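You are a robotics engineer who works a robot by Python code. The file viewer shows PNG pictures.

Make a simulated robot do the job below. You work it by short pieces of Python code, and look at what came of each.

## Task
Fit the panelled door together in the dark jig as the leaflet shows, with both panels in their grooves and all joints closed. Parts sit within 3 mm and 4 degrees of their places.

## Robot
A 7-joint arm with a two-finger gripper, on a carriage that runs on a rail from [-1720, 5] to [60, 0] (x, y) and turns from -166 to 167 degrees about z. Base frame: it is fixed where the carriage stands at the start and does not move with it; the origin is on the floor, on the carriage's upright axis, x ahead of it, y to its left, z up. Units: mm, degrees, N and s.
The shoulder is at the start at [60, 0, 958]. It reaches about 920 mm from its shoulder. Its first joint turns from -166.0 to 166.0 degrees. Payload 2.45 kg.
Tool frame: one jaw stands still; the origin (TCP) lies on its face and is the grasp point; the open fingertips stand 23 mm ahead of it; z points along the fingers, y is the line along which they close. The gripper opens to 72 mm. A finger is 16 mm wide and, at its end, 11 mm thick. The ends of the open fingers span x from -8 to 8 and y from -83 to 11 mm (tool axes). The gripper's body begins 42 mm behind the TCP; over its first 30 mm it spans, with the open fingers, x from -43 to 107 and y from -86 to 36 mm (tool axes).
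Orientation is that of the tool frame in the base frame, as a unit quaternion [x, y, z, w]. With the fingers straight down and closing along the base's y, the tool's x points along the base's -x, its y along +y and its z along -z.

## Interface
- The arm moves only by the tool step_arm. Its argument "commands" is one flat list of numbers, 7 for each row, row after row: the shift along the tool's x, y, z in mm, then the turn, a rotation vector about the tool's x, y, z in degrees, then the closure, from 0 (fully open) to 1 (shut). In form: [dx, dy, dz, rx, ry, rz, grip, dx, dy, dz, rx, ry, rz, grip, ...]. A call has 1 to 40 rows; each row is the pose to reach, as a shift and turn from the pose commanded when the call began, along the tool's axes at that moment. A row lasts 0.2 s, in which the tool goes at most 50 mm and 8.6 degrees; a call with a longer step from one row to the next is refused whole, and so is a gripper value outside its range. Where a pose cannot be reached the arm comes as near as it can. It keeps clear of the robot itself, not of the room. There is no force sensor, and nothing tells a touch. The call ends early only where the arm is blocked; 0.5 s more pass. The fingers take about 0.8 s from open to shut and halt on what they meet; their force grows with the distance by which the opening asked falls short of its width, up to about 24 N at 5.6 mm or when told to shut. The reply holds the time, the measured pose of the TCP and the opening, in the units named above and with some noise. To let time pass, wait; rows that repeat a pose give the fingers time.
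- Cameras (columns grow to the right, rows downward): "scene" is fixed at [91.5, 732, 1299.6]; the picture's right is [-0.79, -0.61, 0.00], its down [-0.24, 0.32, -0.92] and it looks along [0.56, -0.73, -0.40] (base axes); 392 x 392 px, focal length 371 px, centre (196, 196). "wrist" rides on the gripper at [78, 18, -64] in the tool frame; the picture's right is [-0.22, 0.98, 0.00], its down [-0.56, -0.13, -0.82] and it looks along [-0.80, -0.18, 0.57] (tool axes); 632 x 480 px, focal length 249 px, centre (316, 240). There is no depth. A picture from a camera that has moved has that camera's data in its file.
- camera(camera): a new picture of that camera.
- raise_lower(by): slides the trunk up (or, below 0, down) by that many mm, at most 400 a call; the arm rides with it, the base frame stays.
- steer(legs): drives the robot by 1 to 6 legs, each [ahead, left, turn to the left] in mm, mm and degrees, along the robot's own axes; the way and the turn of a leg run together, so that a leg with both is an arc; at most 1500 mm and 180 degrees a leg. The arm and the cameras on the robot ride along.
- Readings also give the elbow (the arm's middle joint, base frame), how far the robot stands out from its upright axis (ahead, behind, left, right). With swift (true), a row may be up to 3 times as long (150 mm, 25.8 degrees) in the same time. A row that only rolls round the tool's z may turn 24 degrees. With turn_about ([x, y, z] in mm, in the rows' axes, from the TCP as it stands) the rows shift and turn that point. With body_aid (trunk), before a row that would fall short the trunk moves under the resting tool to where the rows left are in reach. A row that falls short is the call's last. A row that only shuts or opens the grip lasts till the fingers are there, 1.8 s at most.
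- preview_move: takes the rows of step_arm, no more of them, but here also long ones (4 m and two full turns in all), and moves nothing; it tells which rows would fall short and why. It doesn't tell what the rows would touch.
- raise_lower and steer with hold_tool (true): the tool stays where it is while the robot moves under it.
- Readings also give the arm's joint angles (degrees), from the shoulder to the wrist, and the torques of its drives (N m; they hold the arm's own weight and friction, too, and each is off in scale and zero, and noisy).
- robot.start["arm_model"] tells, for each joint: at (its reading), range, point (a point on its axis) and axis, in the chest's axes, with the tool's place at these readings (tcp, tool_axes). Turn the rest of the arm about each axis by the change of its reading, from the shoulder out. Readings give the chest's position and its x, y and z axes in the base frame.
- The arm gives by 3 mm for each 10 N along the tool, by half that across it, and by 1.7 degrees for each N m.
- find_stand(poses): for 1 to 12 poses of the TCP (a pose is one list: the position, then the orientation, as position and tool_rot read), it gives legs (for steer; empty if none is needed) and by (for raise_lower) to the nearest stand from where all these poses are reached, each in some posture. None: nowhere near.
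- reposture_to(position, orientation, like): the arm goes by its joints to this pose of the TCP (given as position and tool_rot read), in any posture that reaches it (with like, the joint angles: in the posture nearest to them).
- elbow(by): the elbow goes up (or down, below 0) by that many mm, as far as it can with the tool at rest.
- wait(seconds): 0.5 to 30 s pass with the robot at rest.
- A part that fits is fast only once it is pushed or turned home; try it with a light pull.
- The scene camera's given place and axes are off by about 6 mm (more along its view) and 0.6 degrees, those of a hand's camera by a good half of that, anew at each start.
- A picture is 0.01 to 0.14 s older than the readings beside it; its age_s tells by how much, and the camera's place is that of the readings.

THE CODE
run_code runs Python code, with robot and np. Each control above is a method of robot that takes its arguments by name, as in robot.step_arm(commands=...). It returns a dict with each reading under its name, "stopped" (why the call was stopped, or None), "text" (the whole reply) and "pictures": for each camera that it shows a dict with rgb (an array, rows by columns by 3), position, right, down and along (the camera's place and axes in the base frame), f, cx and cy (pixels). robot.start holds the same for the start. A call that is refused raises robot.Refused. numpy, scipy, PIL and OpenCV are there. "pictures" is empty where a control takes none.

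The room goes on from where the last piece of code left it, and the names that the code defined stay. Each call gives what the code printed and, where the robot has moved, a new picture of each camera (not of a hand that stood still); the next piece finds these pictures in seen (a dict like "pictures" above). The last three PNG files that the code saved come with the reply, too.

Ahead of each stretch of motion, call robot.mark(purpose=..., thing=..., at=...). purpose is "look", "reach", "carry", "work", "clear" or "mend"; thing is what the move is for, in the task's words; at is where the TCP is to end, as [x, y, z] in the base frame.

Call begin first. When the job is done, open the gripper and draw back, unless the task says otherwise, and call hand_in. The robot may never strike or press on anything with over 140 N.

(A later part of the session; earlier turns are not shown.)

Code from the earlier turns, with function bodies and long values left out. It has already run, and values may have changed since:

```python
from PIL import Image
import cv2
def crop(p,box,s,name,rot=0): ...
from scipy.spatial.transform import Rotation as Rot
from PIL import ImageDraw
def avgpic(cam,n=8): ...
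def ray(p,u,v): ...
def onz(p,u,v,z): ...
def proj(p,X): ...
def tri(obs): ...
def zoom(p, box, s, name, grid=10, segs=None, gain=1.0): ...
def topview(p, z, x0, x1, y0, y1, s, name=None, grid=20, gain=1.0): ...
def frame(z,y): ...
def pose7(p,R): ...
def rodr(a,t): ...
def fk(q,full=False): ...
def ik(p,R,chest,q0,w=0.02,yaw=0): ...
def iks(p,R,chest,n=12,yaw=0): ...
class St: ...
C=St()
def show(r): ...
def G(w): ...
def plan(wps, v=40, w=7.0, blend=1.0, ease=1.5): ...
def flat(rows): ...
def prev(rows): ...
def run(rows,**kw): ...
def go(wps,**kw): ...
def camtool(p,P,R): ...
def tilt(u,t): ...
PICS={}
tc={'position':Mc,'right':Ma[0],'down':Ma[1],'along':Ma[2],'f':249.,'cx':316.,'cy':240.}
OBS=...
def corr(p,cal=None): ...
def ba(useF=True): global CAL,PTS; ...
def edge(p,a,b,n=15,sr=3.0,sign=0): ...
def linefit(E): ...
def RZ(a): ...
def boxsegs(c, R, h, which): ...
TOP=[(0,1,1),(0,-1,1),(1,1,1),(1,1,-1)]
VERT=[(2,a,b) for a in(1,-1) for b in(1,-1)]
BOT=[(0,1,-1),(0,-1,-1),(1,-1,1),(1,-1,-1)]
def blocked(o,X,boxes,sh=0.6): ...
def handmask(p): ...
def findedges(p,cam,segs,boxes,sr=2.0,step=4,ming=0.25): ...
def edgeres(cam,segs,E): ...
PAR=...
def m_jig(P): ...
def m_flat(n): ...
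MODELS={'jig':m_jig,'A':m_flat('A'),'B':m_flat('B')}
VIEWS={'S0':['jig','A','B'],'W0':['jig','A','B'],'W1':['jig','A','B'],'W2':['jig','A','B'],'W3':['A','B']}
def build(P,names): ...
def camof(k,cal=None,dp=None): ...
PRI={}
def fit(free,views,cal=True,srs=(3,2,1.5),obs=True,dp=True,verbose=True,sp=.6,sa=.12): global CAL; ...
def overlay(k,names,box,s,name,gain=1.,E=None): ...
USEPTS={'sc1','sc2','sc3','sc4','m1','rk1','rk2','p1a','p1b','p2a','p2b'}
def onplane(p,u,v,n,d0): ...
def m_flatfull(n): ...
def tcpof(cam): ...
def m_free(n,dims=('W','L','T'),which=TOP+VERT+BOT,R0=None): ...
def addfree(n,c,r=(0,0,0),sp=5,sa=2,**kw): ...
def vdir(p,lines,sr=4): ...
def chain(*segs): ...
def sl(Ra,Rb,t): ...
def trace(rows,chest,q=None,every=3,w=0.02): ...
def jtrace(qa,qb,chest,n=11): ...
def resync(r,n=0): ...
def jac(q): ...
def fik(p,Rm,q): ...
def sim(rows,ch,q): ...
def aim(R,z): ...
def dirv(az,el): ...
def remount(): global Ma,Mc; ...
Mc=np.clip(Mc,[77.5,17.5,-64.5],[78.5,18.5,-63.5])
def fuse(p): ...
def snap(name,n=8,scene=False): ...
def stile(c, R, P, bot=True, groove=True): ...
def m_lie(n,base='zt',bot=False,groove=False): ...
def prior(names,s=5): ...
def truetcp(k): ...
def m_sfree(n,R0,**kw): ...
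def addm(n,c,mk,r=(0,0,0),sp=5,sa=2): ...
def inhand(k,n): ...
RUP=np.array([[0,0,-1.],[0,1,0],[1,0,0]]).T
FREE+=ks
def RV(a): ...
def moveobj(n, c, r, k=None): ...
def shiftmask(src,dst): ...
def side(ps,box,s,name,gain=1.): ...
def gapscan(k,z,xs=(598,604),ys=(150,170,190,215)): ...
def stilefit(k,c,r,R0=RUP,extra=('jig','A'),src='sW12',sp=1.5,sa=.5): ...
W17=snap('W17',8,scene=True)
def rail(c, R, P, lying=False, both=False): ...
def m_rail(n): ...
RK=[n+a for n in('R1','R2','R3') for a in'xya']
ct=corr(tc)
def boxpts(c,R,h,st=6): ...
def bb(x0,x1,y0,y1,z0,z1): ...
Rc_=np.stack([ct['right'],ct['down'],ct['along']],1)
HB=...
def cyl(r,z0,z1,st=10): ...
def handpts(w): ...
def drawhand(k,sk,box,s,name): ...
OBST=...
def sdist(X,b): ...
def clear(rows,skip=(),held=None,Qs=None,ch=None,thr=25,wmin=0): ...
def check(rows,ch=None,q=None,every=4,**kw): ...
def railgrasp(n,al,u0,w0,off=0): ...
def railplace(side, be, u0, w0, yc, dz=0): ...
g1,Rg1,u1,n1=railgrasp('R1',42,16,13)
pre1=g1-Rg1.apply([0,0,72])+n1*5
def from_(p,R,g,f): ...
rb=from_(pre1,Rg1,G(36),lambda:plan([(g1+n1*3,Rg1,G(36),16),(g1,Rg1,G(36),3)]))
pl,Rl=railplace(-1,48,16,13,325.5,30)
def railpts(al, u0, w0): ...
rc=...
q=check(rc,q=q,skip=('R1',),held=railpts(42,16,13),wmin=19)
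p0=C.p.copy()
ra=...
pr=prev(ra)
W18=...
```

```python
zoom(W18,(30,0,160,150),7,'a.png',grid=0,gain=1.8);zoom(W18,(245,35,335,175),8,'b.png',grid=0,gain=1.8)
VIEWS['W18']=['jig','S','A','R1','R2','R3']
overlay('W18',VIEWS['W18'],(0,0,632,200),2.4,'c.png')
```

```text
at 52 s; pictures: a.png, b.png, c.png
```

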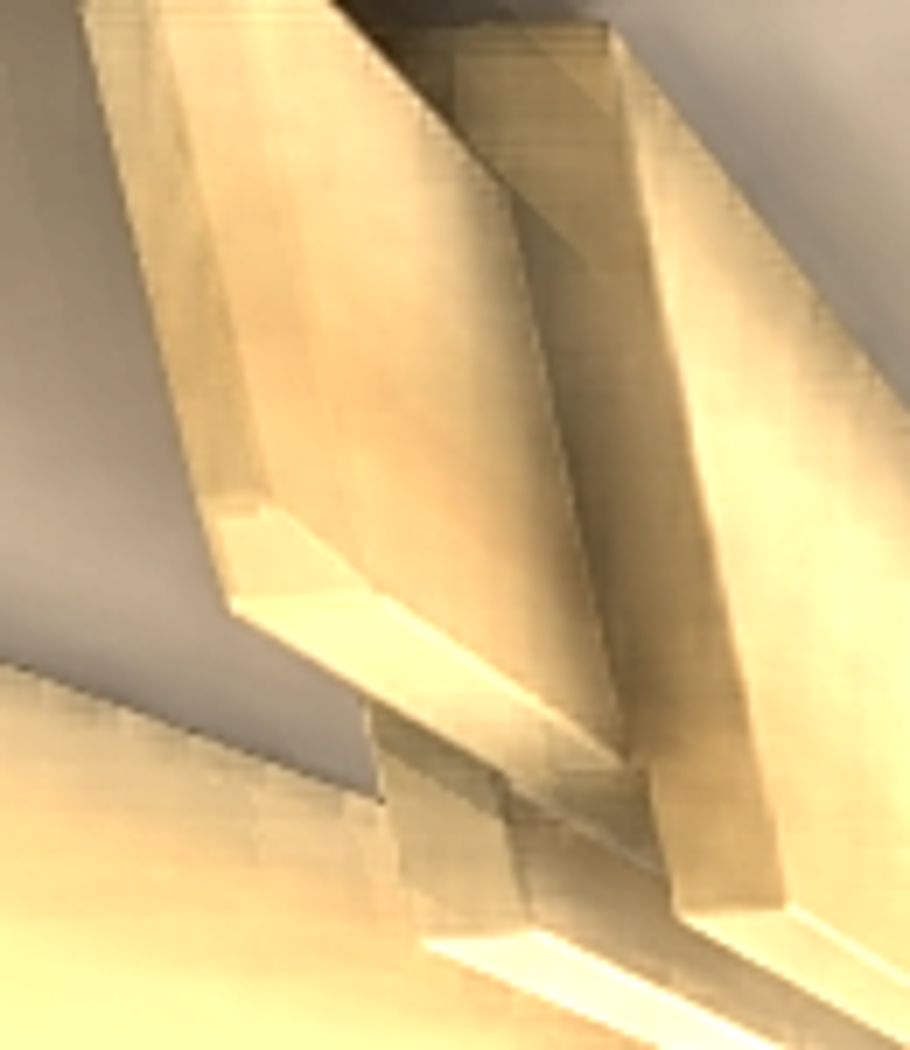

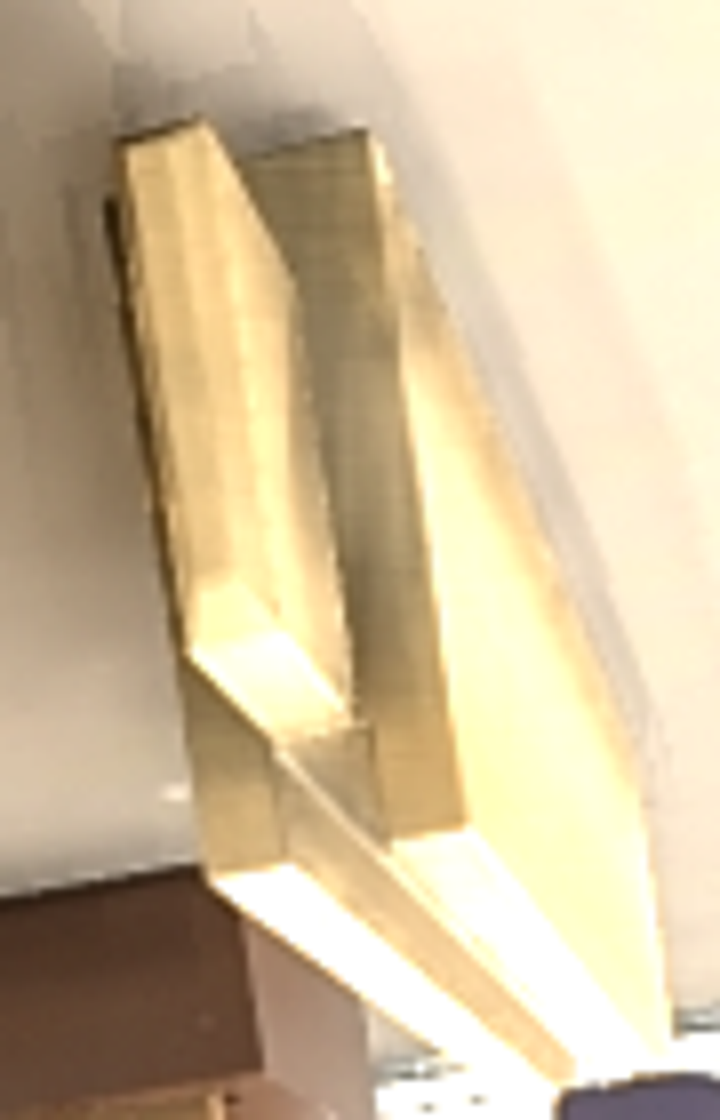

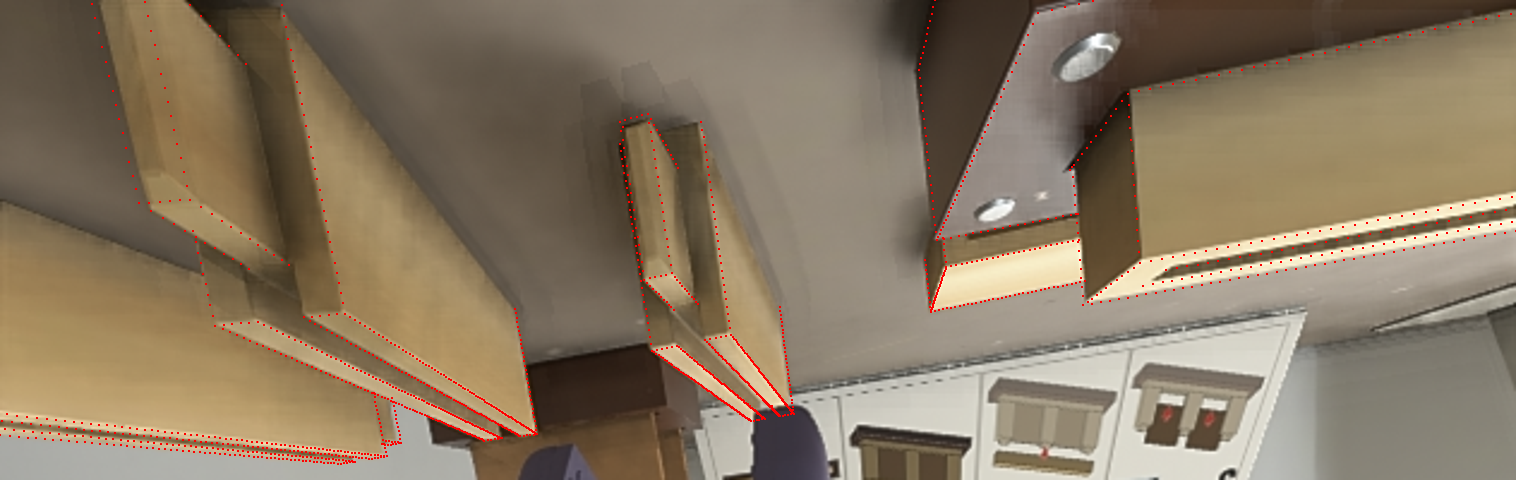

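```python
PAR.update(Lc=4.5)
def rail(c,R,P,lying=False,both=False):
    h=np.array([P['Lr'],P['T'],P['W']])/2
    sg=boxsegs(c,R,h,[(0,1,1),(0,-1,1)]+VERT+([] if lying else [(0,1,-1),(0,-1,-1),(1,-1,1),(1,-1,-1)]))
    sg+=boxsegs(c,R,np.array([h[0],P['G']/2,h[2]]),[(0,1,1),(0,-1,1)]+([(0,1,-1),(0,-1,-1)] if both and not lying else []))
    lip=(P['T']-P['G'])/4;bx=[(c,R,np.array([h[0],h[1],h[2]-P['gd']]))]
    for s in(1,-1):
        cl=c+R[:,1]*s*(h[1]-lip);hl=np.array([h[0],lip,h[2]]);bx.append((cl,R,hl));sg+=boxsegs(cl,R,hl,[(1,1,1),(1,1,-1)])
        l=P['Lt']-P['Lc'];ctn=c+R[:,0]*s*(h[0]+l/2);ht=np.array([l,P['Tt'],P['Wt']])/2
        bx.append((ctn+R[:,0]*s*P['Lc']/2,R,ht+[P['Lc']/2,0,0]))
        sg+=boxsegs(ctn,R,ht,[(0,1,1),(0,-1,1),(0,1,-1),(0,-1,-1)])
    if not both: bx.append((c-R[:,2]*(h[2]-P['gd']/2),R,np.array([h[0],h[1],P['gd']/2])))
    return sg,bx
VIEWS['W17']=['jig','A','S'];VIEWS['sW17']=['jig','A','S'];VIEWS['sW18']=['jig','A','S'];PICS['sW18']['mask']=[[(195,200),(240,150),(300,100),(270,235),(200,222)]]
VIEWS['W0']=['jig','A','B','tab','R1','R2','R3'];VIEWS['W1']=VIEWS['W0'];VIEWS['W2']=['jig','A','B','tab','R1']
for k in('W4','W6','W8','W9'): VIEWS.pop(k,None)
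SK=['S'+a for a in'xyzabc'];prior(SK,1);PRI['Sb']=(0,.5);PRI['Sa']=(0,.05);PRI['Sc']=(-.1,.1)
FREE=[f for f in FREE if f[:2] not in('B1','B3')]+SK+RK+['Lr','Wt','Tt']
OBS['sc1']['W18']=(452.8,24.3);OBS['sc2']['W18']=(414.7,87.3)
USEPTS-={'sc1','sc2'}
E=fit(FREE,VIEWS,srs=(2.5,1.5),sp=.55,sa=.07)
c18=camof('W18');ztop=PAR['Sz']+22.5
zoom(W18,(440,70,560,135),10,'a.png',gain=1.3)
c17=camof('W17');zoom(W17,(260,150,320,230),12,'b.png',gain=2.5)
```

```text
zt=769.85(0.31) jx=610.82(0.29) jy=197.77(0.36) ja=-0.10(0.04) jz=803.66(0.31) jw=59.26(0.11) jl=338.58(0.51) sw=20.03(0.12) sl=300.11(0.51) L=299.65(0.46) W=44.90(0.08) T=18.87(0.05) G=6.70(0.05) tx=531.93(0.32) ta=-0.32(4.99) Ax=713.09(0.35) Ay=195.86(0.37) Aa=4.35(0.06) Bx=857.78(0.53) By=282.18(0.51) Ba=-16.69(0.11) B2x=856.28(0.67) B2y=281.33(0.63) B2a=-16.61(0.20) Jx=585.98(0.38) Jy=196.79(0.49) Ja=-0.26(0.18) H12x=610.25(0.33) H12y=197.49(0.61) H12z=836.70(0.43) H12a=0.40(0.20) H12b=0.83(0.15) H12c=-0.11(0.13) Sx=610.20(0.31) Sy=198.49(0.36) Sz=804.56(0.32) Sa=0.03(0.04) Sb=-0.08(0.22) Sc=-0.12(0.06) R1x=706.37(0.37) R1y=-23.07(0.32) R1a=3.64(0.06) R2x=655.42(0.37) R2y=-97.39(0.33) R2a=-13.39(0.08) R3x=649.93(0.51) R3y=-169.89(0.34) R3a=-0.21(0.12) Lr=129.41(0.28) Wt=28.61(0.13) Tt=6.12(0.09)
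cal [ 0.57  1.44 -3.72  0.15 -0.27 -0.31  1.95 -1.9  -8.38 -0.47  0.06 -0.14] sd [0.24 0.26 0.34 0.04 0.04 0.04 1.45 1.25 1.35 0.07 0.08 0.05]
S0 347 med|e| 0.10 None
W0 526 med|e| 0.11 [ 0.02 -0.07  0.34  0.04 -0.11  0.08]
W1 533 med|e| 0.10 [ 0.   -0.27 -0.42 -0.04  0.01  0.01]
W2 661 med|e| 0.18 [ 0.48 -0.2   0.18 -0.05 -0.02  0.01]
W3 217 med|e| 0.06 [-1.01 -0.03  0.03  0.    0.03  0.01]
W5 558 med|e| 0.16 [ 0.59  0.13 -0.17 -0.02 -0.01  0.05]
sW5 299 med|e| 0.16 None
W10 318 med|e| 0.10 [ 0.4  -0.15 -0.77  0.02  0.01 -0.02]
sW10 281 med|e| 0.17 None
W12 551 med|e| 0.10 [-0.5   0.05  0.46 -0.02 -0.05 -0.08]
sW12 181 med|e| 0.15 None
W18 786 med|e| 0.16 [-0.14  0.4   0.25  0.04  0.04 -0.03]
W17 614 med|e| 0.10 [ 0.42  0.02  0.01  0.01  0.01 -0.02]
sW17 190 med|e| 0.10 None
sW18 229 med|e| 0.11 None
at 52 s; pictures: a.png, b.png
```

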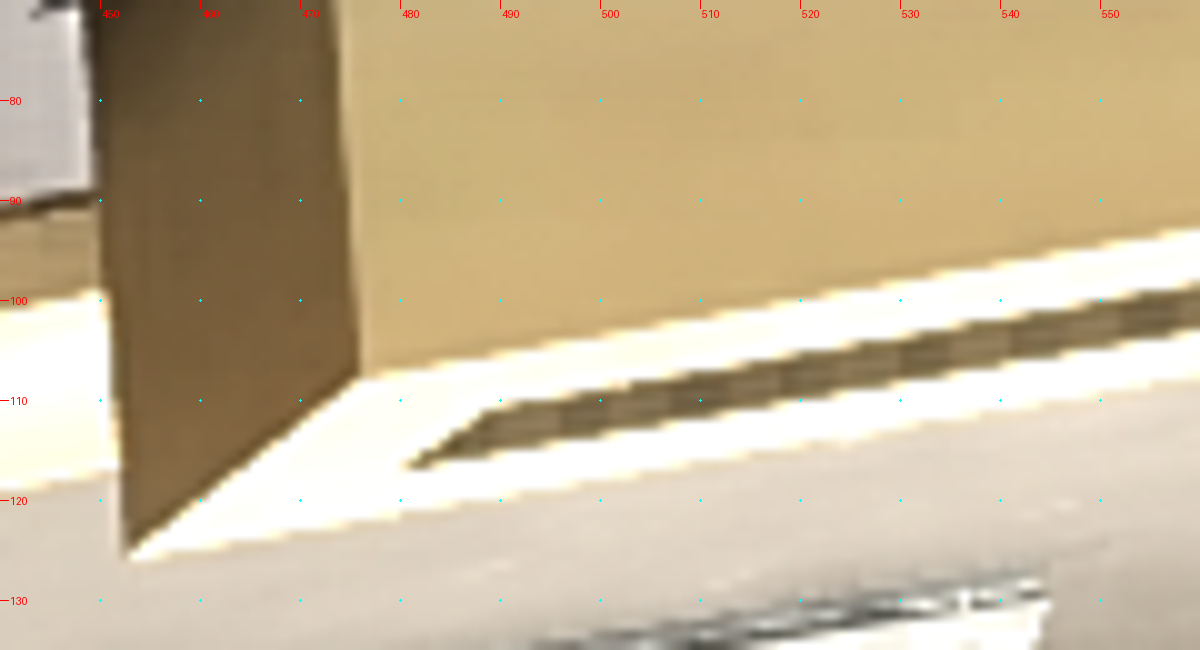

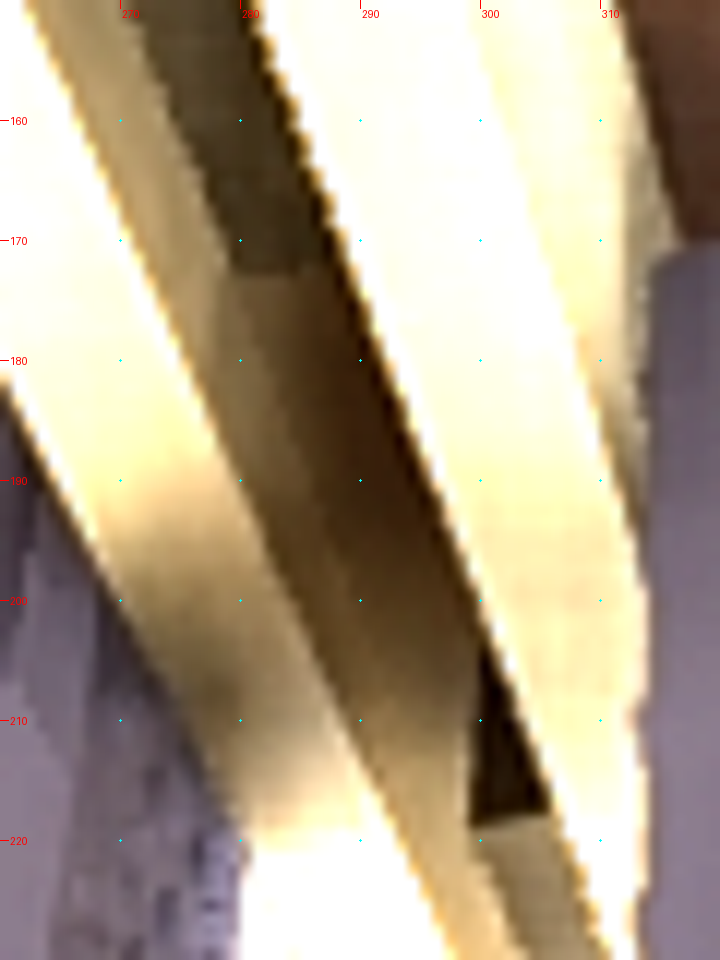

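```python
print('groove end',onz(c18,488.3,111,ztop),onz(c18,480,117.2,ztop),'stile end',onz(c18,476.2,107.7,ztop),onz(c18,452.5,126.2,ztop))
xw=PAR['Sx']+3.35
print('mortise',onplane(c17,279.5,173,[1,0,0],xw),onplane(c17,299,218.8,[1,0,0],xw))
OBST['S']=MODELS['S'](PAR)[1]
P,R=truetcp('W18');bias=P-C.p;print('bias',bias)
g1,Rg1,u1,n1=railgrasp('R1',42,16,13);g1=g1-bias*.7
rows=plan([(g1+n1*3,Rg1,C.g,16),(g1,Rg1,C.g,3)],ease=1.4);rows+=[(rows[-1][0],Rg1,1.)]
r=run(rows)
W19=snap('W19',10,scene=True);zoom(W19,(100,0,500,320),3.2,'a.png',grid=20)
```

```text
groove end [606.22  55.86 827.06] [612.68  56.28 827.06] stile end [599.68  48.34 827.06] [619.21  48.62 827.06]
mortise [613.55 182.33 819.23] [613.55 212.5  818.79]
bias [-0.82  0.73 -0.03]
t 54.5 pos [658.1, -17.3, 804.6] err [ 0.36 -0.01 -0.77] rerr [-0.1   0.27  0.13] w 18.0 stopped None
 q [-15.1, 52.3, -26.6, 99.9, 117.8, 26.9, -123.6] tau [-0.57, -36.66, -2.55, -6.79, 0.27, 0.18, -0.09] chest [-53.4, -0.0, 961.4] elbow [340.7, 73.2, 1181.6]
W19 tcp-cmd [ 1.01  0.14 -0.44] [-0.1   0.2   0.08]
at 55 s; pictures: scene, wrist, a.png
```

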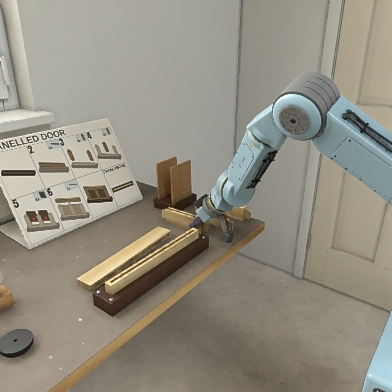

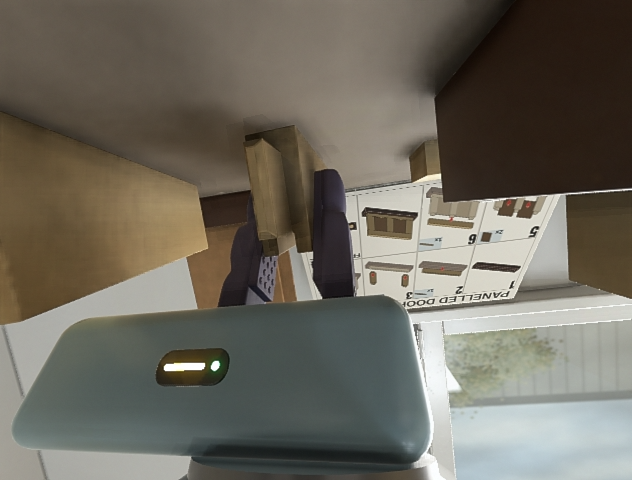

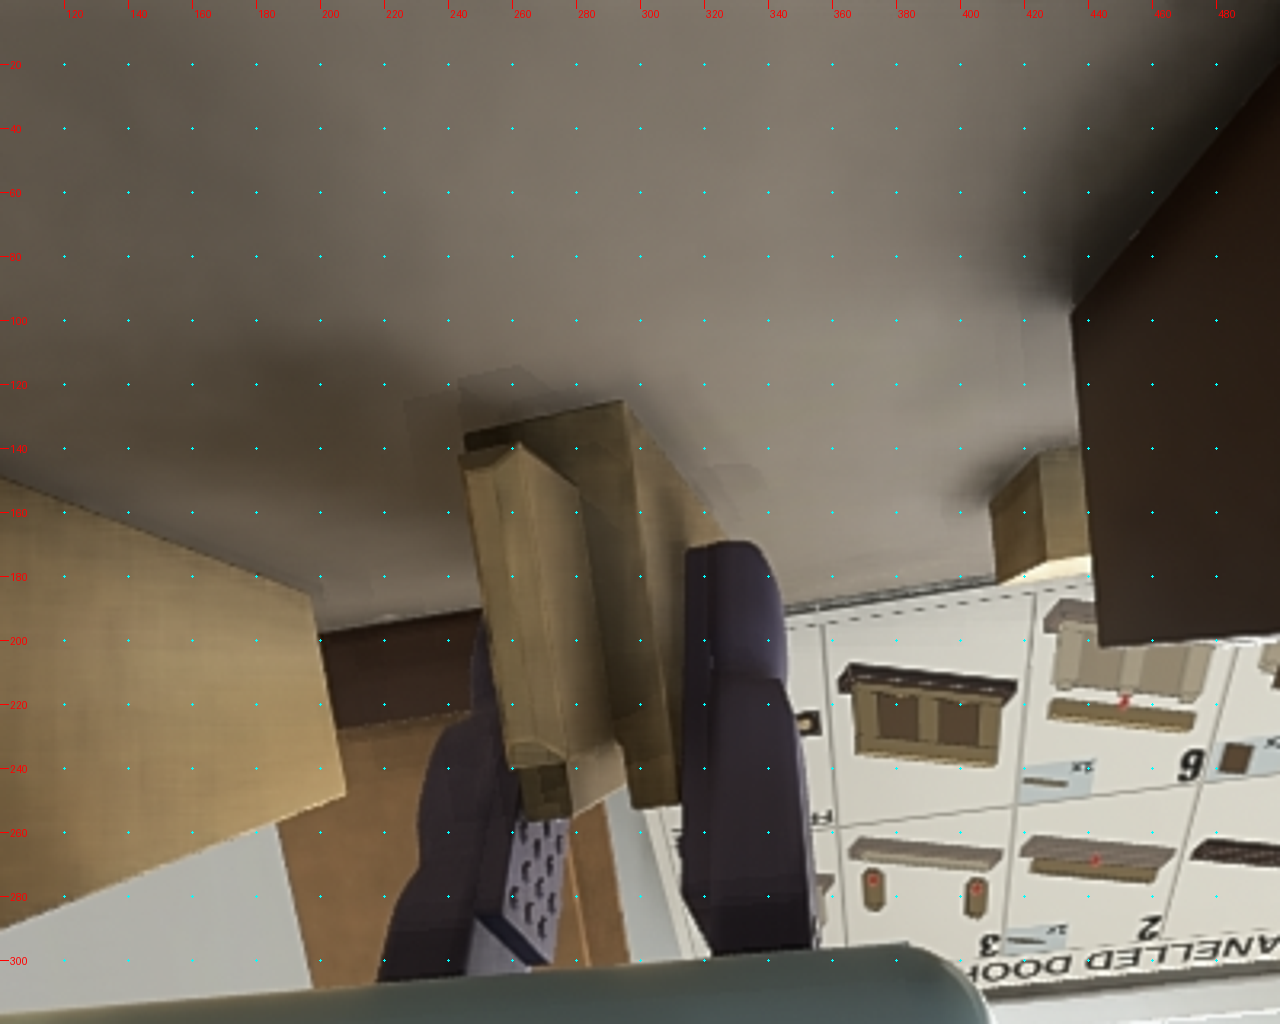

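```python
def m_rfree(n,R0,both=False):
    def m(P):
        c=np.array([P[n+'x'],P[n+'y'],P[n+'z']]);R=RV([P[n+'a'],P[n+'b'],P[n+'c']]).as_matrix()@R0
        return rail(c,R,P,False,both)
    return m
def held_diff(a,b,box):
    A_,B_=[cv2.Sobel(cv2.GaussianBlur(p['rgb'].mean(2),(0,0),1),cv2.CV_64F,1,1)[box[1]:box[3],box[0]:box[2]] for p in(a,b)]
    return np.corrcoef(A_.ravel(),B_.ravel())[0,1]
pl,Rl=railplace(-1,48,16,13,325.4,30)
robot.mark(purpose='carry',thing='end rail',at=(pl-[0,0,30]).tolist())
r=go([(C.p+[-1,0,12],None,1,7)],ease=1.2)
W20=snap('W20',6)
side([W19,W20],(225,110,350,280),5,'a.png',1.6)
```

```text
t 55.4 pos [656.9, -17.5, 816.4] err [ 0.16 -0.21 -0.97] rerr [-0.1   0.16  0.13] w 18.0 stopped None
 q [-14.8, 50.7, -26.0, 100.3, 116.0, 25.7, -121.9] tau [0.1, -36.73, -2.34, -7.63, 0.24, 0.19, -0.09] chest [-53.5, -0.0, 961.4] elbow [334.7, 68.0, 1193.9]
W20 tcp-cmd [ 0.87  0.29 -0.73] [-0.06  0.17  0.14]
at 55 s; pictures: scene, wrist, a.png
```

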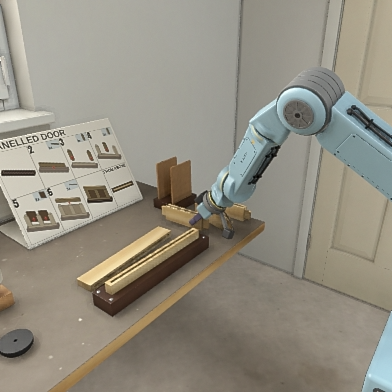

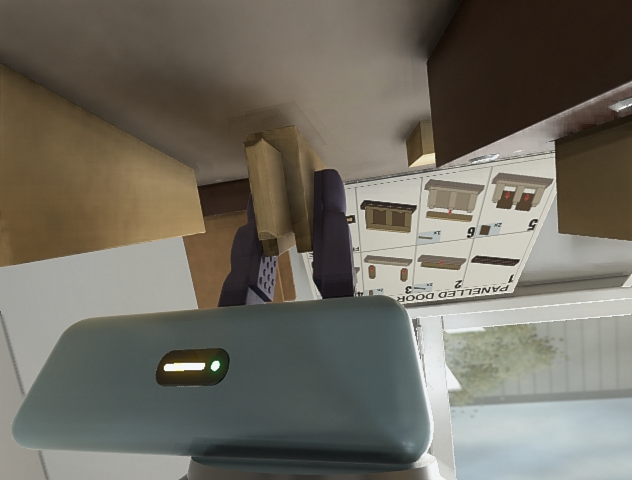

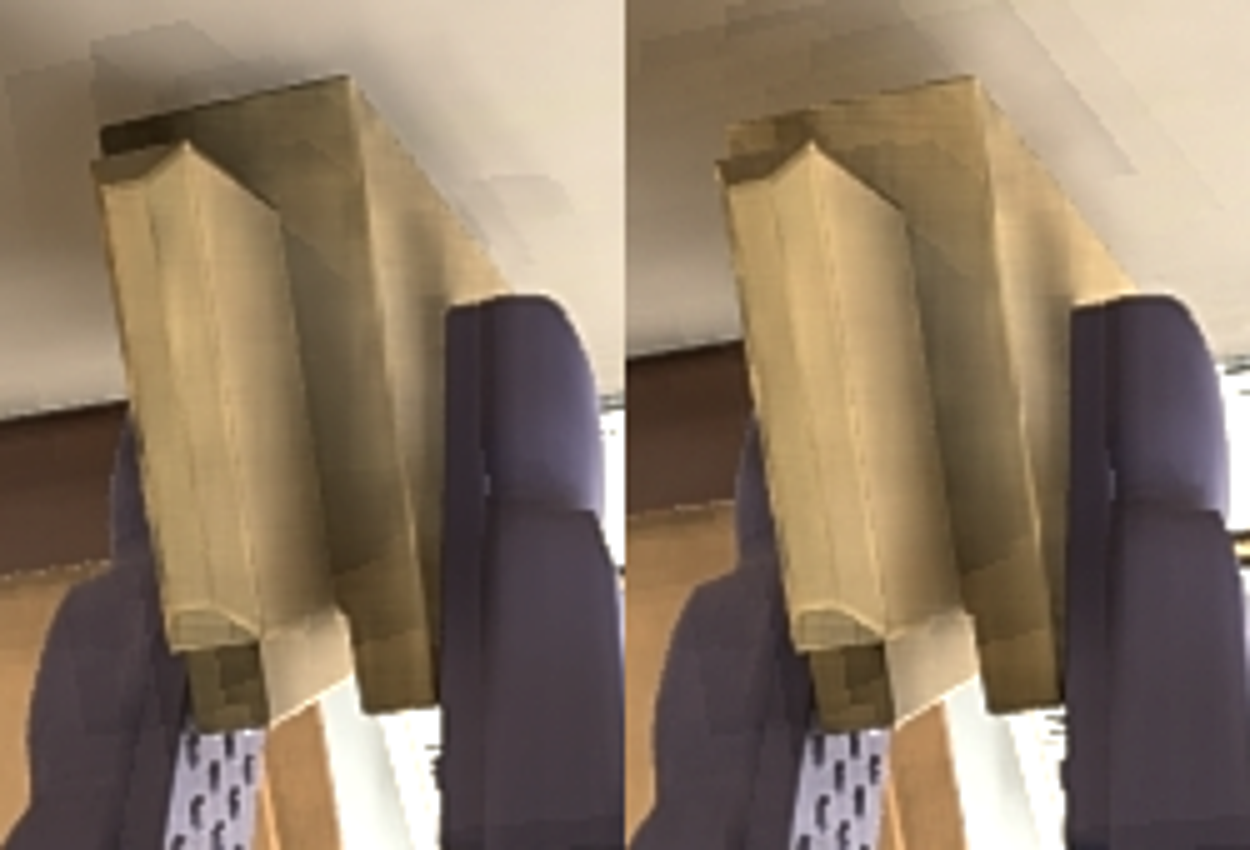

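```python
def railinhand(k,n,extra):
    m=n+'g'
    PAR.update({m+a:PAR[n+a] for a in'xya'});MODELS[m]=m_rail(m);ks=[m+a for a in'xya'];PRI[m+'x']=(PAR[n+'x'],.6);PRI[m+'y']=(PAR[n+'y'],2);PRI[m+'a']=(PAR[n+'a'],1.5)
    PICS[k]['nomov']=True
    fit(ks,{k:extra+[m]},cal=False,obs=False,srs=(4,2.5,1.5),sp=.55,sa=.07)
    P,R=truetcp(k);c=np.array([PAR[m+'x'],PAR[m+'y'],PAR['zt']+PAR['W']/2])
    overlay(k,extra+[m],(180,100,460,290),4.5,'a.png',gain=1.5)
    return R.inv().apply(c-P),R.inv()*RZ(PAR[m+'a'])
cR,rR=railinhand('W19','R1',['jig','S','A','R2']);print(cR,np.degrees((frame(tilt([1,0,0],42),[0,1,0])*rR).as_rotvec()))
def upright(side): # rail axes in the door: local x down, local z (groove) toward side*y
    return np.array([[0,0,-1.],[-side,0,0],[0,side,0]]).T
print(np.linalg.det(upright(1)),np.linalg.det(upright(-1)))
def tcpfor(c,Ro,cR,rR):
    R=Ro*rR.inv();return np.array(c)-R.apply(cR),R
XD=610.5;YD=197.9;ZS=827.0
pl,Rl=tcpfor([XD,YD+127.5,ZS+PAR['Lr']/2+19.5+10],RZ(-.1)*Rot.from_matrix(upright(-1)),cR,rR);print(pl,np.degrees((Rl*railplace(-1,48,16,13,325.4,30)[1].inv()).as_rotvec()))
rc=plan([(C.p+[-5,0,33],Rg1,1,16),(C.p+[-35,70,123],sl(Rg1,Rl,.3),1),(pl+[0,-25,18],sl(Rg1,Rl,.92),1),(pl,Rl,1,14)],w=6,ease=2)
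del OBST['R1']
q=check(rc,held=railpts(42,16,13),wmin=19);pr=prev(rc)
```

```text
R1gx=706.62(0.32) R1gy=-22.44(0.71) R1ga=4.33(0.60)
W19 315 med|e| 0.26 [-1.13  0.   -0.3   0.03 -0.01  0.06]
[-27.97  -8.49  41.56] [ 0.05 -0.19  0.55]
1.0 1.0
[619.45 313.06 969.67] [ 0.19  0.55 -0.05]
  rows 26 margin [129.  63. 103.  46.  48.  67.  50.] maxstep [ 7.  3. 10.  3. 26.  9. 32.] err 0.0
  end q [-35.  55. -41.  67.  54.  96.  43.]
  clear: [(('held', 'S'), (9.7, 25)), (('held', 'table'), (15.3, 0)), (('body', 'R2'), (24.9, 0))]
26 every row is in reach
at 55 s; pictures: scene, wrist, a.png
```

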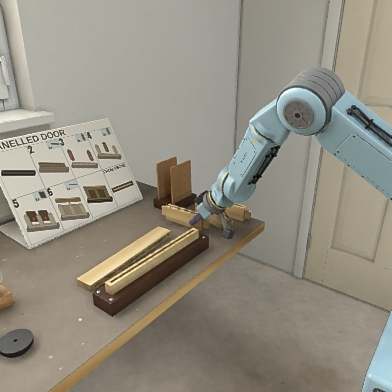

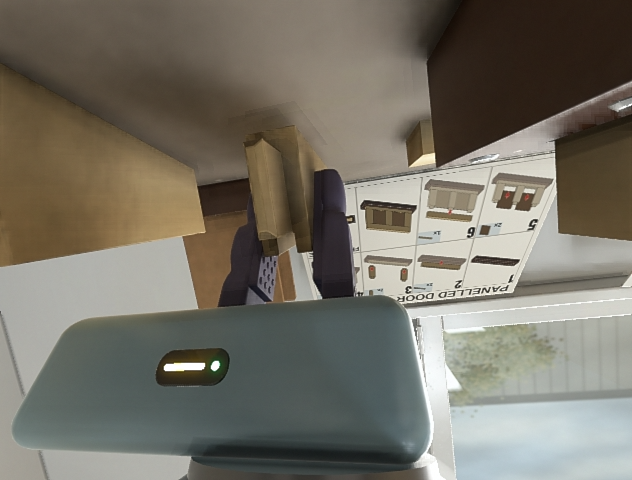

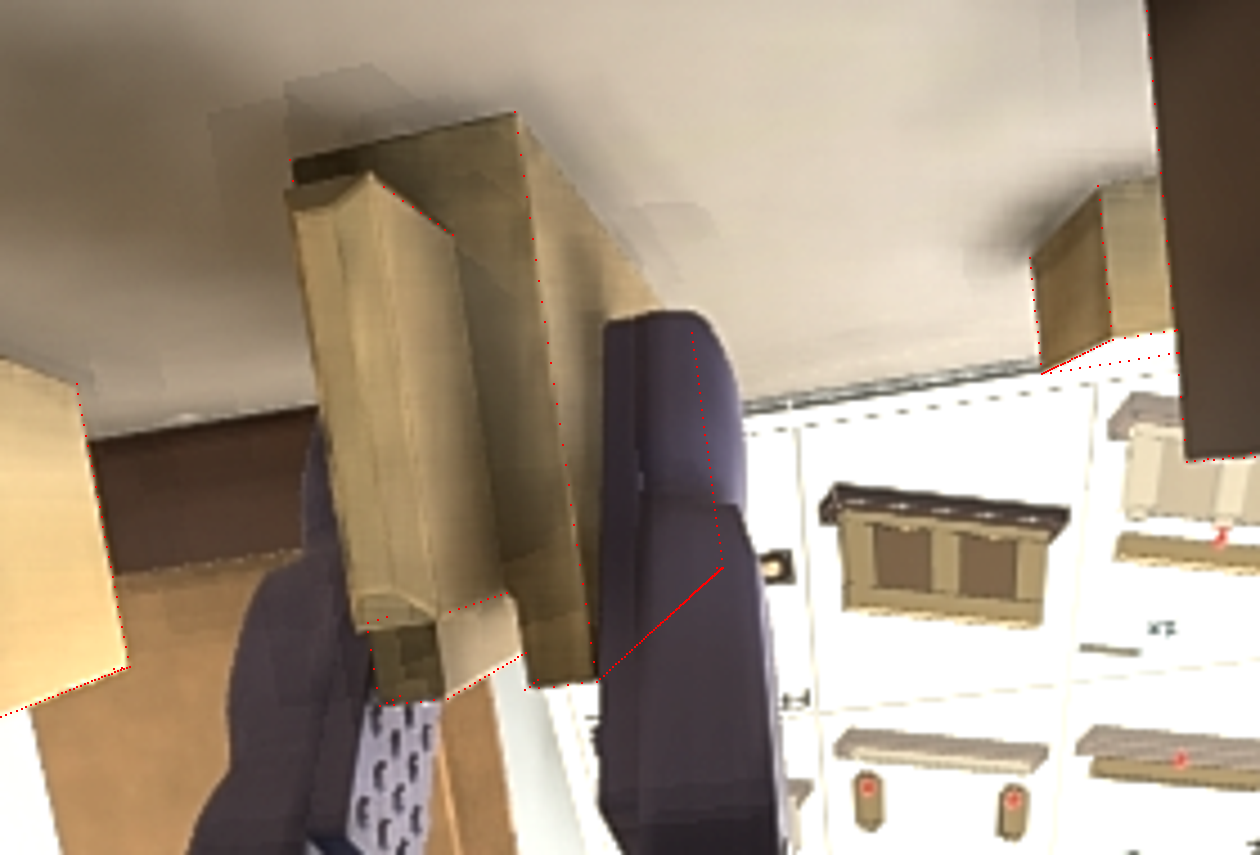

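```python
Rn=frame(tilt([1,0,0],42),[0,1,0]);rR=Rn.inv()*RV([0,-0.15,0.15]);cR[1]=-8.9
pl,Rl=tcpfor([XD,YD+127.5,ZS+PAR['Lr']/2+19.5+10],RZ(-.1)*Rot.from_matrix(upright(-1)),cR,rR)
rc=plan([(C.p+[-5,0,33],Rg1,1,16),(C.p+[-35,70,123],sl(Rg1,Rl,.3),1),(pl+[0,-25,18],sl(Rg1,Rl,.92),1),(pl,Rl,1,14)],w=6,ease=2)
r=run(rc)
W21=snap('W21',10,scene=True);zoom(W21,(160,60,460,320),4,'a.png',grid=20,gain=1.2);zoom(PICS['sW21'],(60,150,230,325),6.5,'b.png')
```

```text
t 61.2 pos [618.5, 313.2, 967.6] err [-1.01  0.12 -2.14] rerr [-0.24 -0.    0.17] w 18.0 stopped None
 q [-34.5, 53.8, -38.4, 67.3, 53.3, 94.1, 44.1] tau [-0.6, -41.07, -2.74, -8.56, 1.11, 0.5, 0.09] chest [-53.5, 0.1, 959.6] elbow [305.2, 176.9, 1175.6]
W21 tcp-cmd [-1.15  0.99 -0.89] [-0.23  0.06  0.21]
at 61 s; pictures: scene, wrist, a.png, b.png
```

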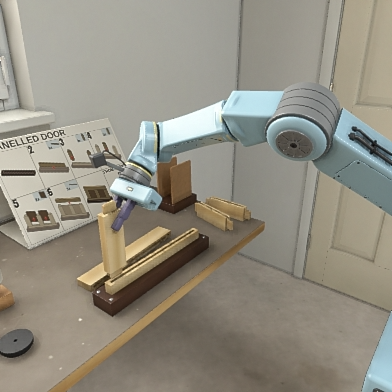

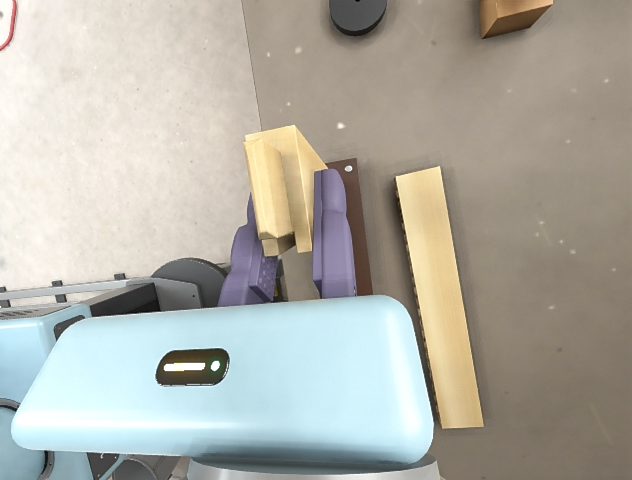

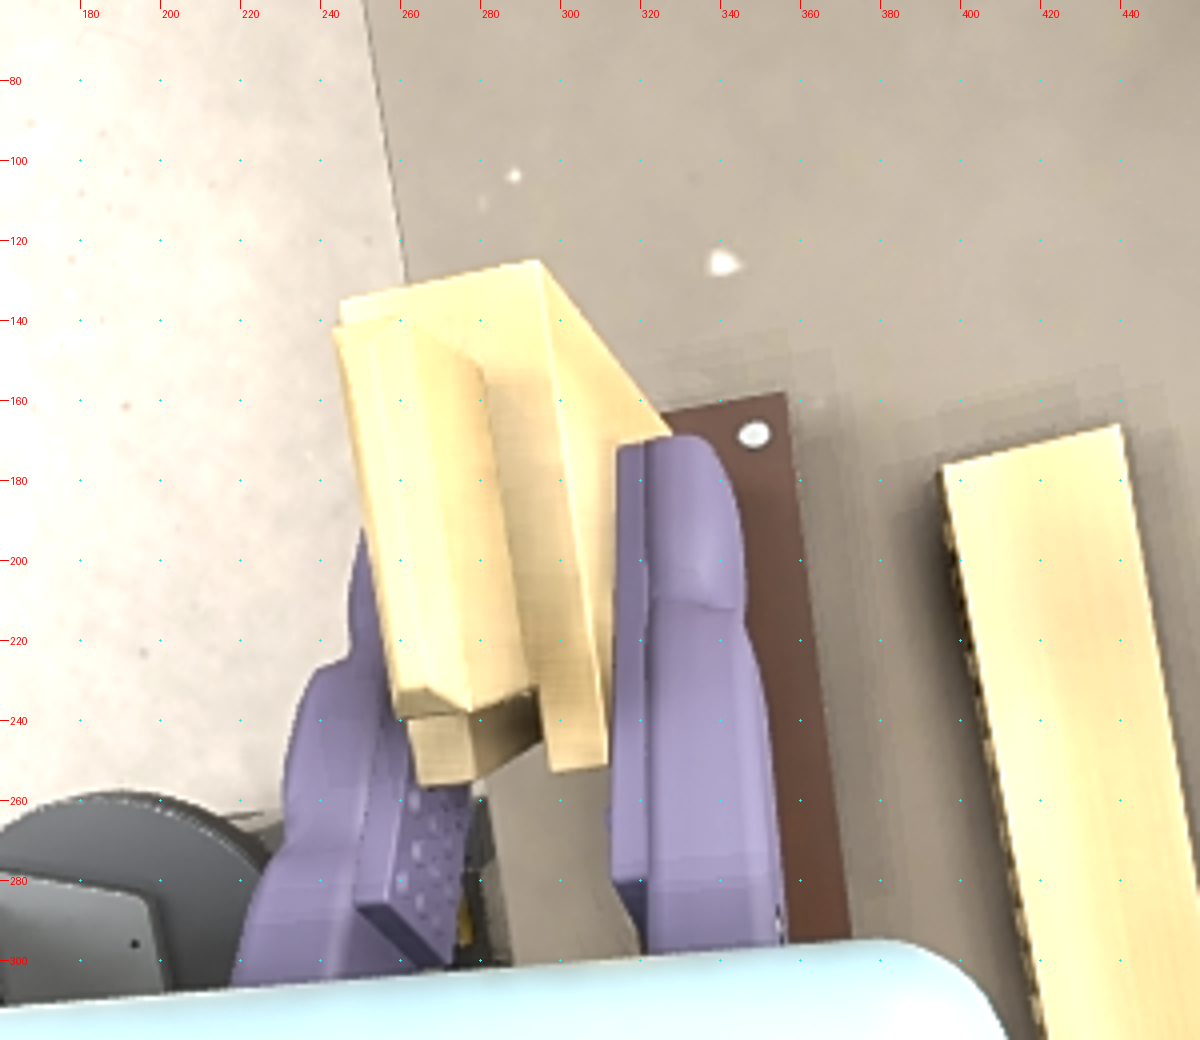

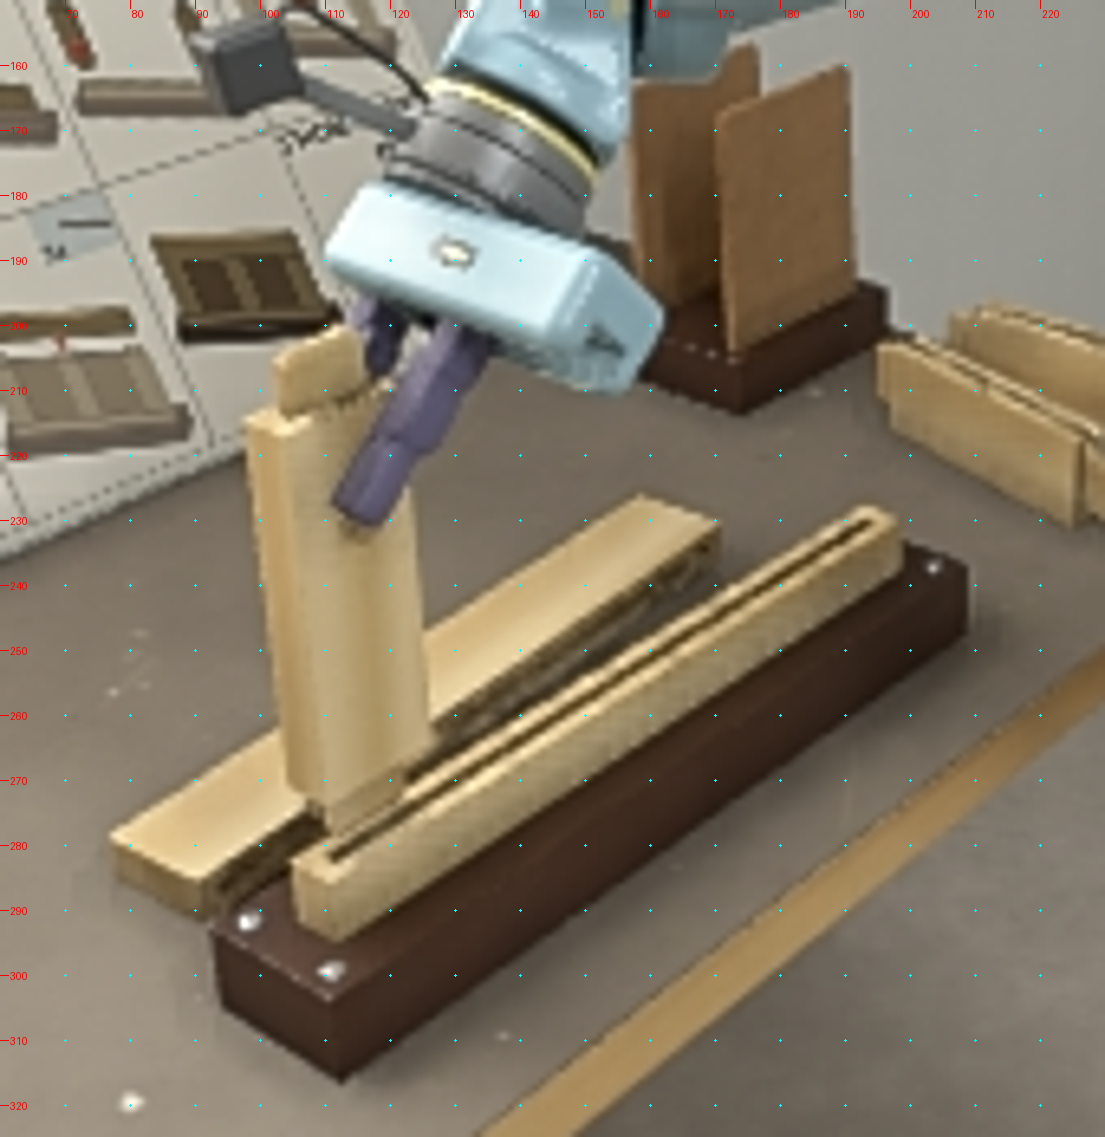

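```python
def automask(k):
    P,R=PICS[k]['tcp'];cam=camof('s'+k);polys=[]
    for n,X in handpts(PICS[k]['w']).items():
        polys.append(cv2.convexHull(proj(cam,P+R.apply(X)).astype(np.float32))[:,0].round().tolist())
    js=fk(np.array(PICS[k]['q']),True)[2]+PICS[k].get('chest',np.array(C.last['chest position']))
    for a,b in((js[3],js[5]),(js[1],js[3])):
        X=np.vstack([c+58*np.array([[np.cos(t),np.sin(t),0],[np.cos(t),0,np.sin(t)],[0,np.cos(t),np.sin(t)]]) for c in(a,b) for t in np.arange(0,6.3,.4)])
        if (((X-cam['position'])@cam['along'])>50).all(): polys.append(cv2.convexHull(proj(cam,X).astype(np.float32))[:,0].round().tolist())
    m=np.zeros((392,392),np.uint8)
    PICS['s'+k]['mask']=polys
_hm=handmask
def handmask(p):
    m=_hm(p)
    return cv2.dilate(m,np.ones((3,3),np.uint8)) if p['f']>300 else m
WORLD=['jig','S','A']
def railfit(k,side,cR,rR,both=False,sp=1.5,sa=.7,show=True,sbox=(60,150,230,325)):
    automask(k);P,R=PICS[k]['tcp'];n='H'+k[1:];R0_=upright(side)
    ks=addm(n,P+R.apply(cR),m_rfree(n,R0_,both),r=np.degrees((R*rR*Rot.from_matrix(R0_).inv()).as_rotvec()),sp=sp,sa=sa)
    V={k:WORLD+[n],'s'+k:WORLD+[n]}
    fit(ks,V,cal=False,obs=False,srs=(3,2,1.5),sp=.6,sa=.08)
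    P,R=truetcp(k);c=np.array([PAR[n+a] for a in'xyz']);Ro=RV([PAR[n+a] for a in'abc'])*Rot.from_matrix(R0_)
    c2,r2=R.inv().apply(c-P),R.inv()*Ro
    print('true-cmd',P-C.p,'in hand',c2,'change',c2-cR,np.degrees((r2*rR.inv()).as_rotvec()))
    print('tip',c+Ro.apply([PAR['Lr']/2+19.5,0,0]),'lower shoulder',c+Ro.apply([PAR['Lr']/2,0,0]),'upper',c-Ro.apply([PAR['Lr']/2,0,0]))
    if show: overlay(k,V[k],(200,60,480,320),4,'a.png',gain=1.1);overlay('s'+k,V[k],sbox,7,'b.png')
    return c2,r2
cR2,rR2=railfit('W21',-1,cR,rR,sbox=(70,190,190,320))
```

```text
H21x=609.08(0.26) H21y=325.09(0.26) H21z=920.38(0.29) H21a=-0.27(0.25) H21b=0.09(0.23) H21c=-0.21(0.25)
W21 287 med|e| 0.19 [-0.07 -1.12  0.06  0.08  0.03 -0.  ]
sW21 256 med|e| 0.12 None
true-cmd [-1.21 -0.12 -0.83] in hand [-27.97  -8.98  41.52] change [-0.01 -0.08 -0.04] [-0.24 -0.13  0.2 ]
tip [608.95 324.69 836.18] lower shoulder [608.98 324.78 855.68] upper [609.18 325.4  985.09]
at 61 s; pictures: a.png, b.png
```

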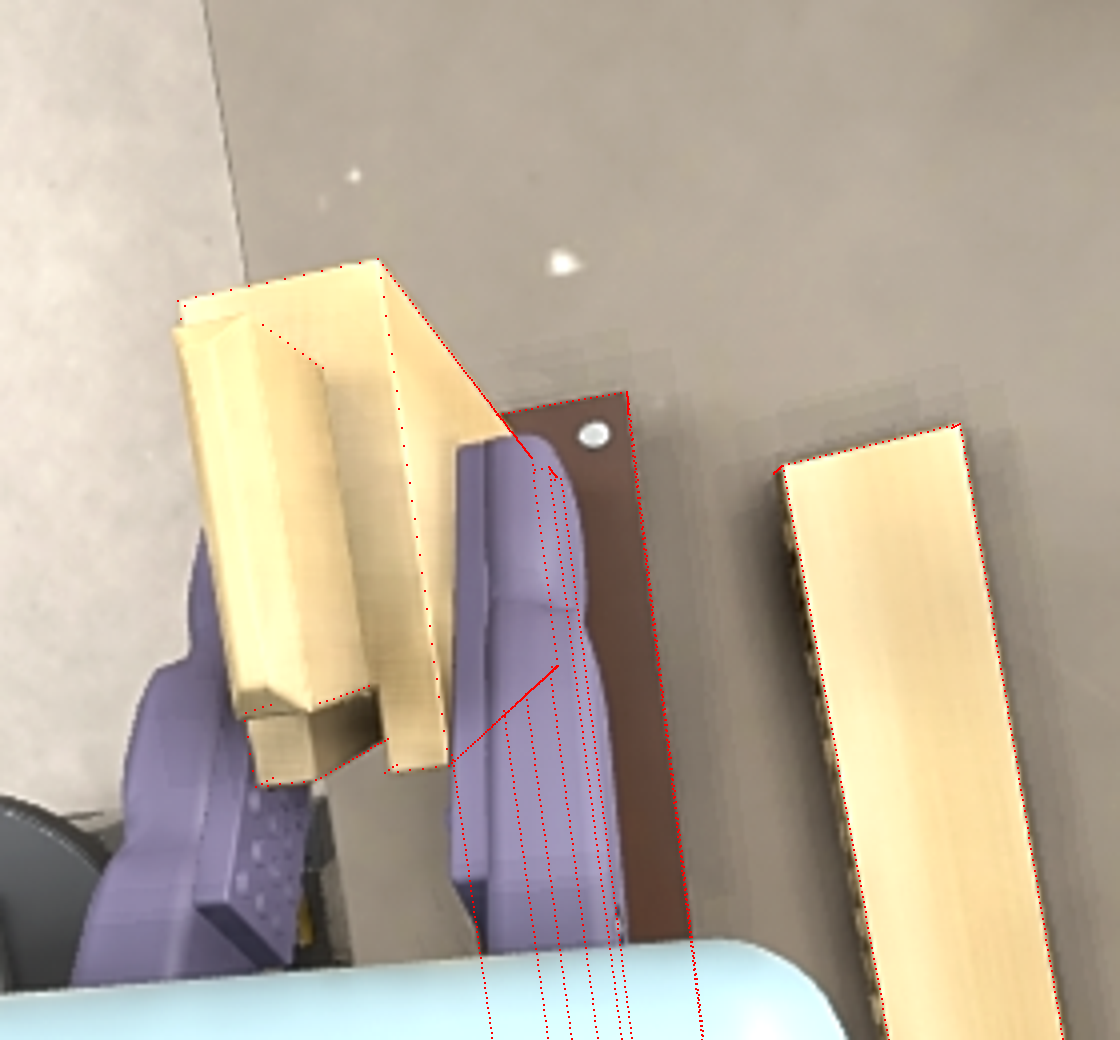

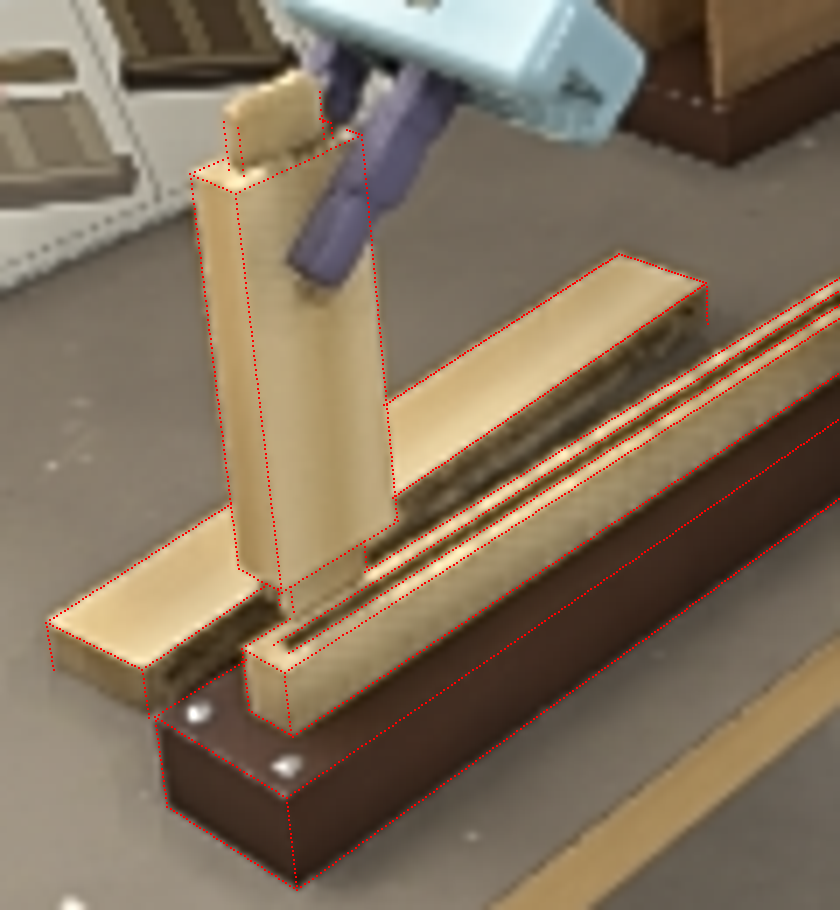

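```python
def seatrail(k,yc,press=2.5,xc=None):
    n='H'+k[1:];xc=610.25+0.0021*(yc-198) if xc is None else xc
    zc=ZS+PAR['Lr']/2
    pa,Ra=moveobj(n,[xc,yc,zc+23],[0,0,-.12]);pb,_=moveobj(n,[xc,yc,zc+9],[0,0,-.12]);pc,_=moveobj(n,[xc,yc,zc-press],[0,0,-.12])
    r=go([(pa,Ra,1,4),(pb,Ra,1,4)],ease=1.2)
    ez=r['position'][2]-C.p[2]
    if ez<2.5 and not r['stopped']: r=go([(pc,Ra,1,4)],ease=1.2)
    return r
robot.mark(purpose='work',thing='end rail',at=[621,313.5,940])
r=seatrail('W21',325.4)
W22=snap('W22',8,scene=True);cR3,rR3=railfit('W22',-1,cR2,rR2,sbox=(70,190,190,320))
```

```text
t 62.9 pos [620.9, 313.2, 948.4] err [ 0.01  0.02 -1.63] rerr [ 0.1   0.04 -0.03] w 18.0 stopped None
 q [-34.5, 55.5, -38.8, 67.9, 55.5, 93.9, 42.0] tau [0.24, -40.79, -2.6, -8.19, 1.3, 0.46, 0.02] chest [-54.0, 0.4, 958.6] elbow [310.6, 179.1, 1164.5]
t 64.1 pos [622.3, 312.4, 939.4] err [ 1.41 -0.78  0.87] rerr [ 0.28 -0.06  0.19] w 18.0 stopped None
 q [-34.4, 56.1, -38.4, 68.5, 56.2, 93.1, 41.2] tau [-0.19, -37.97, -2.45, -7.55, 0.99, 0.37, 0.02] chest [-54.1, 0.4, 958.7] elbow [310.2, 181.5, 1159.0]
W22 tcp-cmd [0.91 0.55 1.33] [0.26 0.   0.15]
H22x=611.56(0.23) H22y=325.36(0.26) H22z=891.25(0.27) H22a=0.56(0.25) H22b=0.28(0.21) H22c=-0.24(0.22)
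W22 321 med|e| 0.16 [-0.87 -1.24 -0.1  -0.04  0.04 -0.04]
sW22 244 med|e| 0.14 None
true-cmd [ 0.03 -0.69  1.23] in hand [-27.91  -9.24  41.73] change [ 0.07 -0.26  0.21] [0.2  0.19 0.25]
tip [611.15 326.19 807.05] lower shoulder [611.25 326.   826.55] upper [611.87 324.72 955.96]
at 64 s; pictures: scene, wrist, a.png, b.png
```

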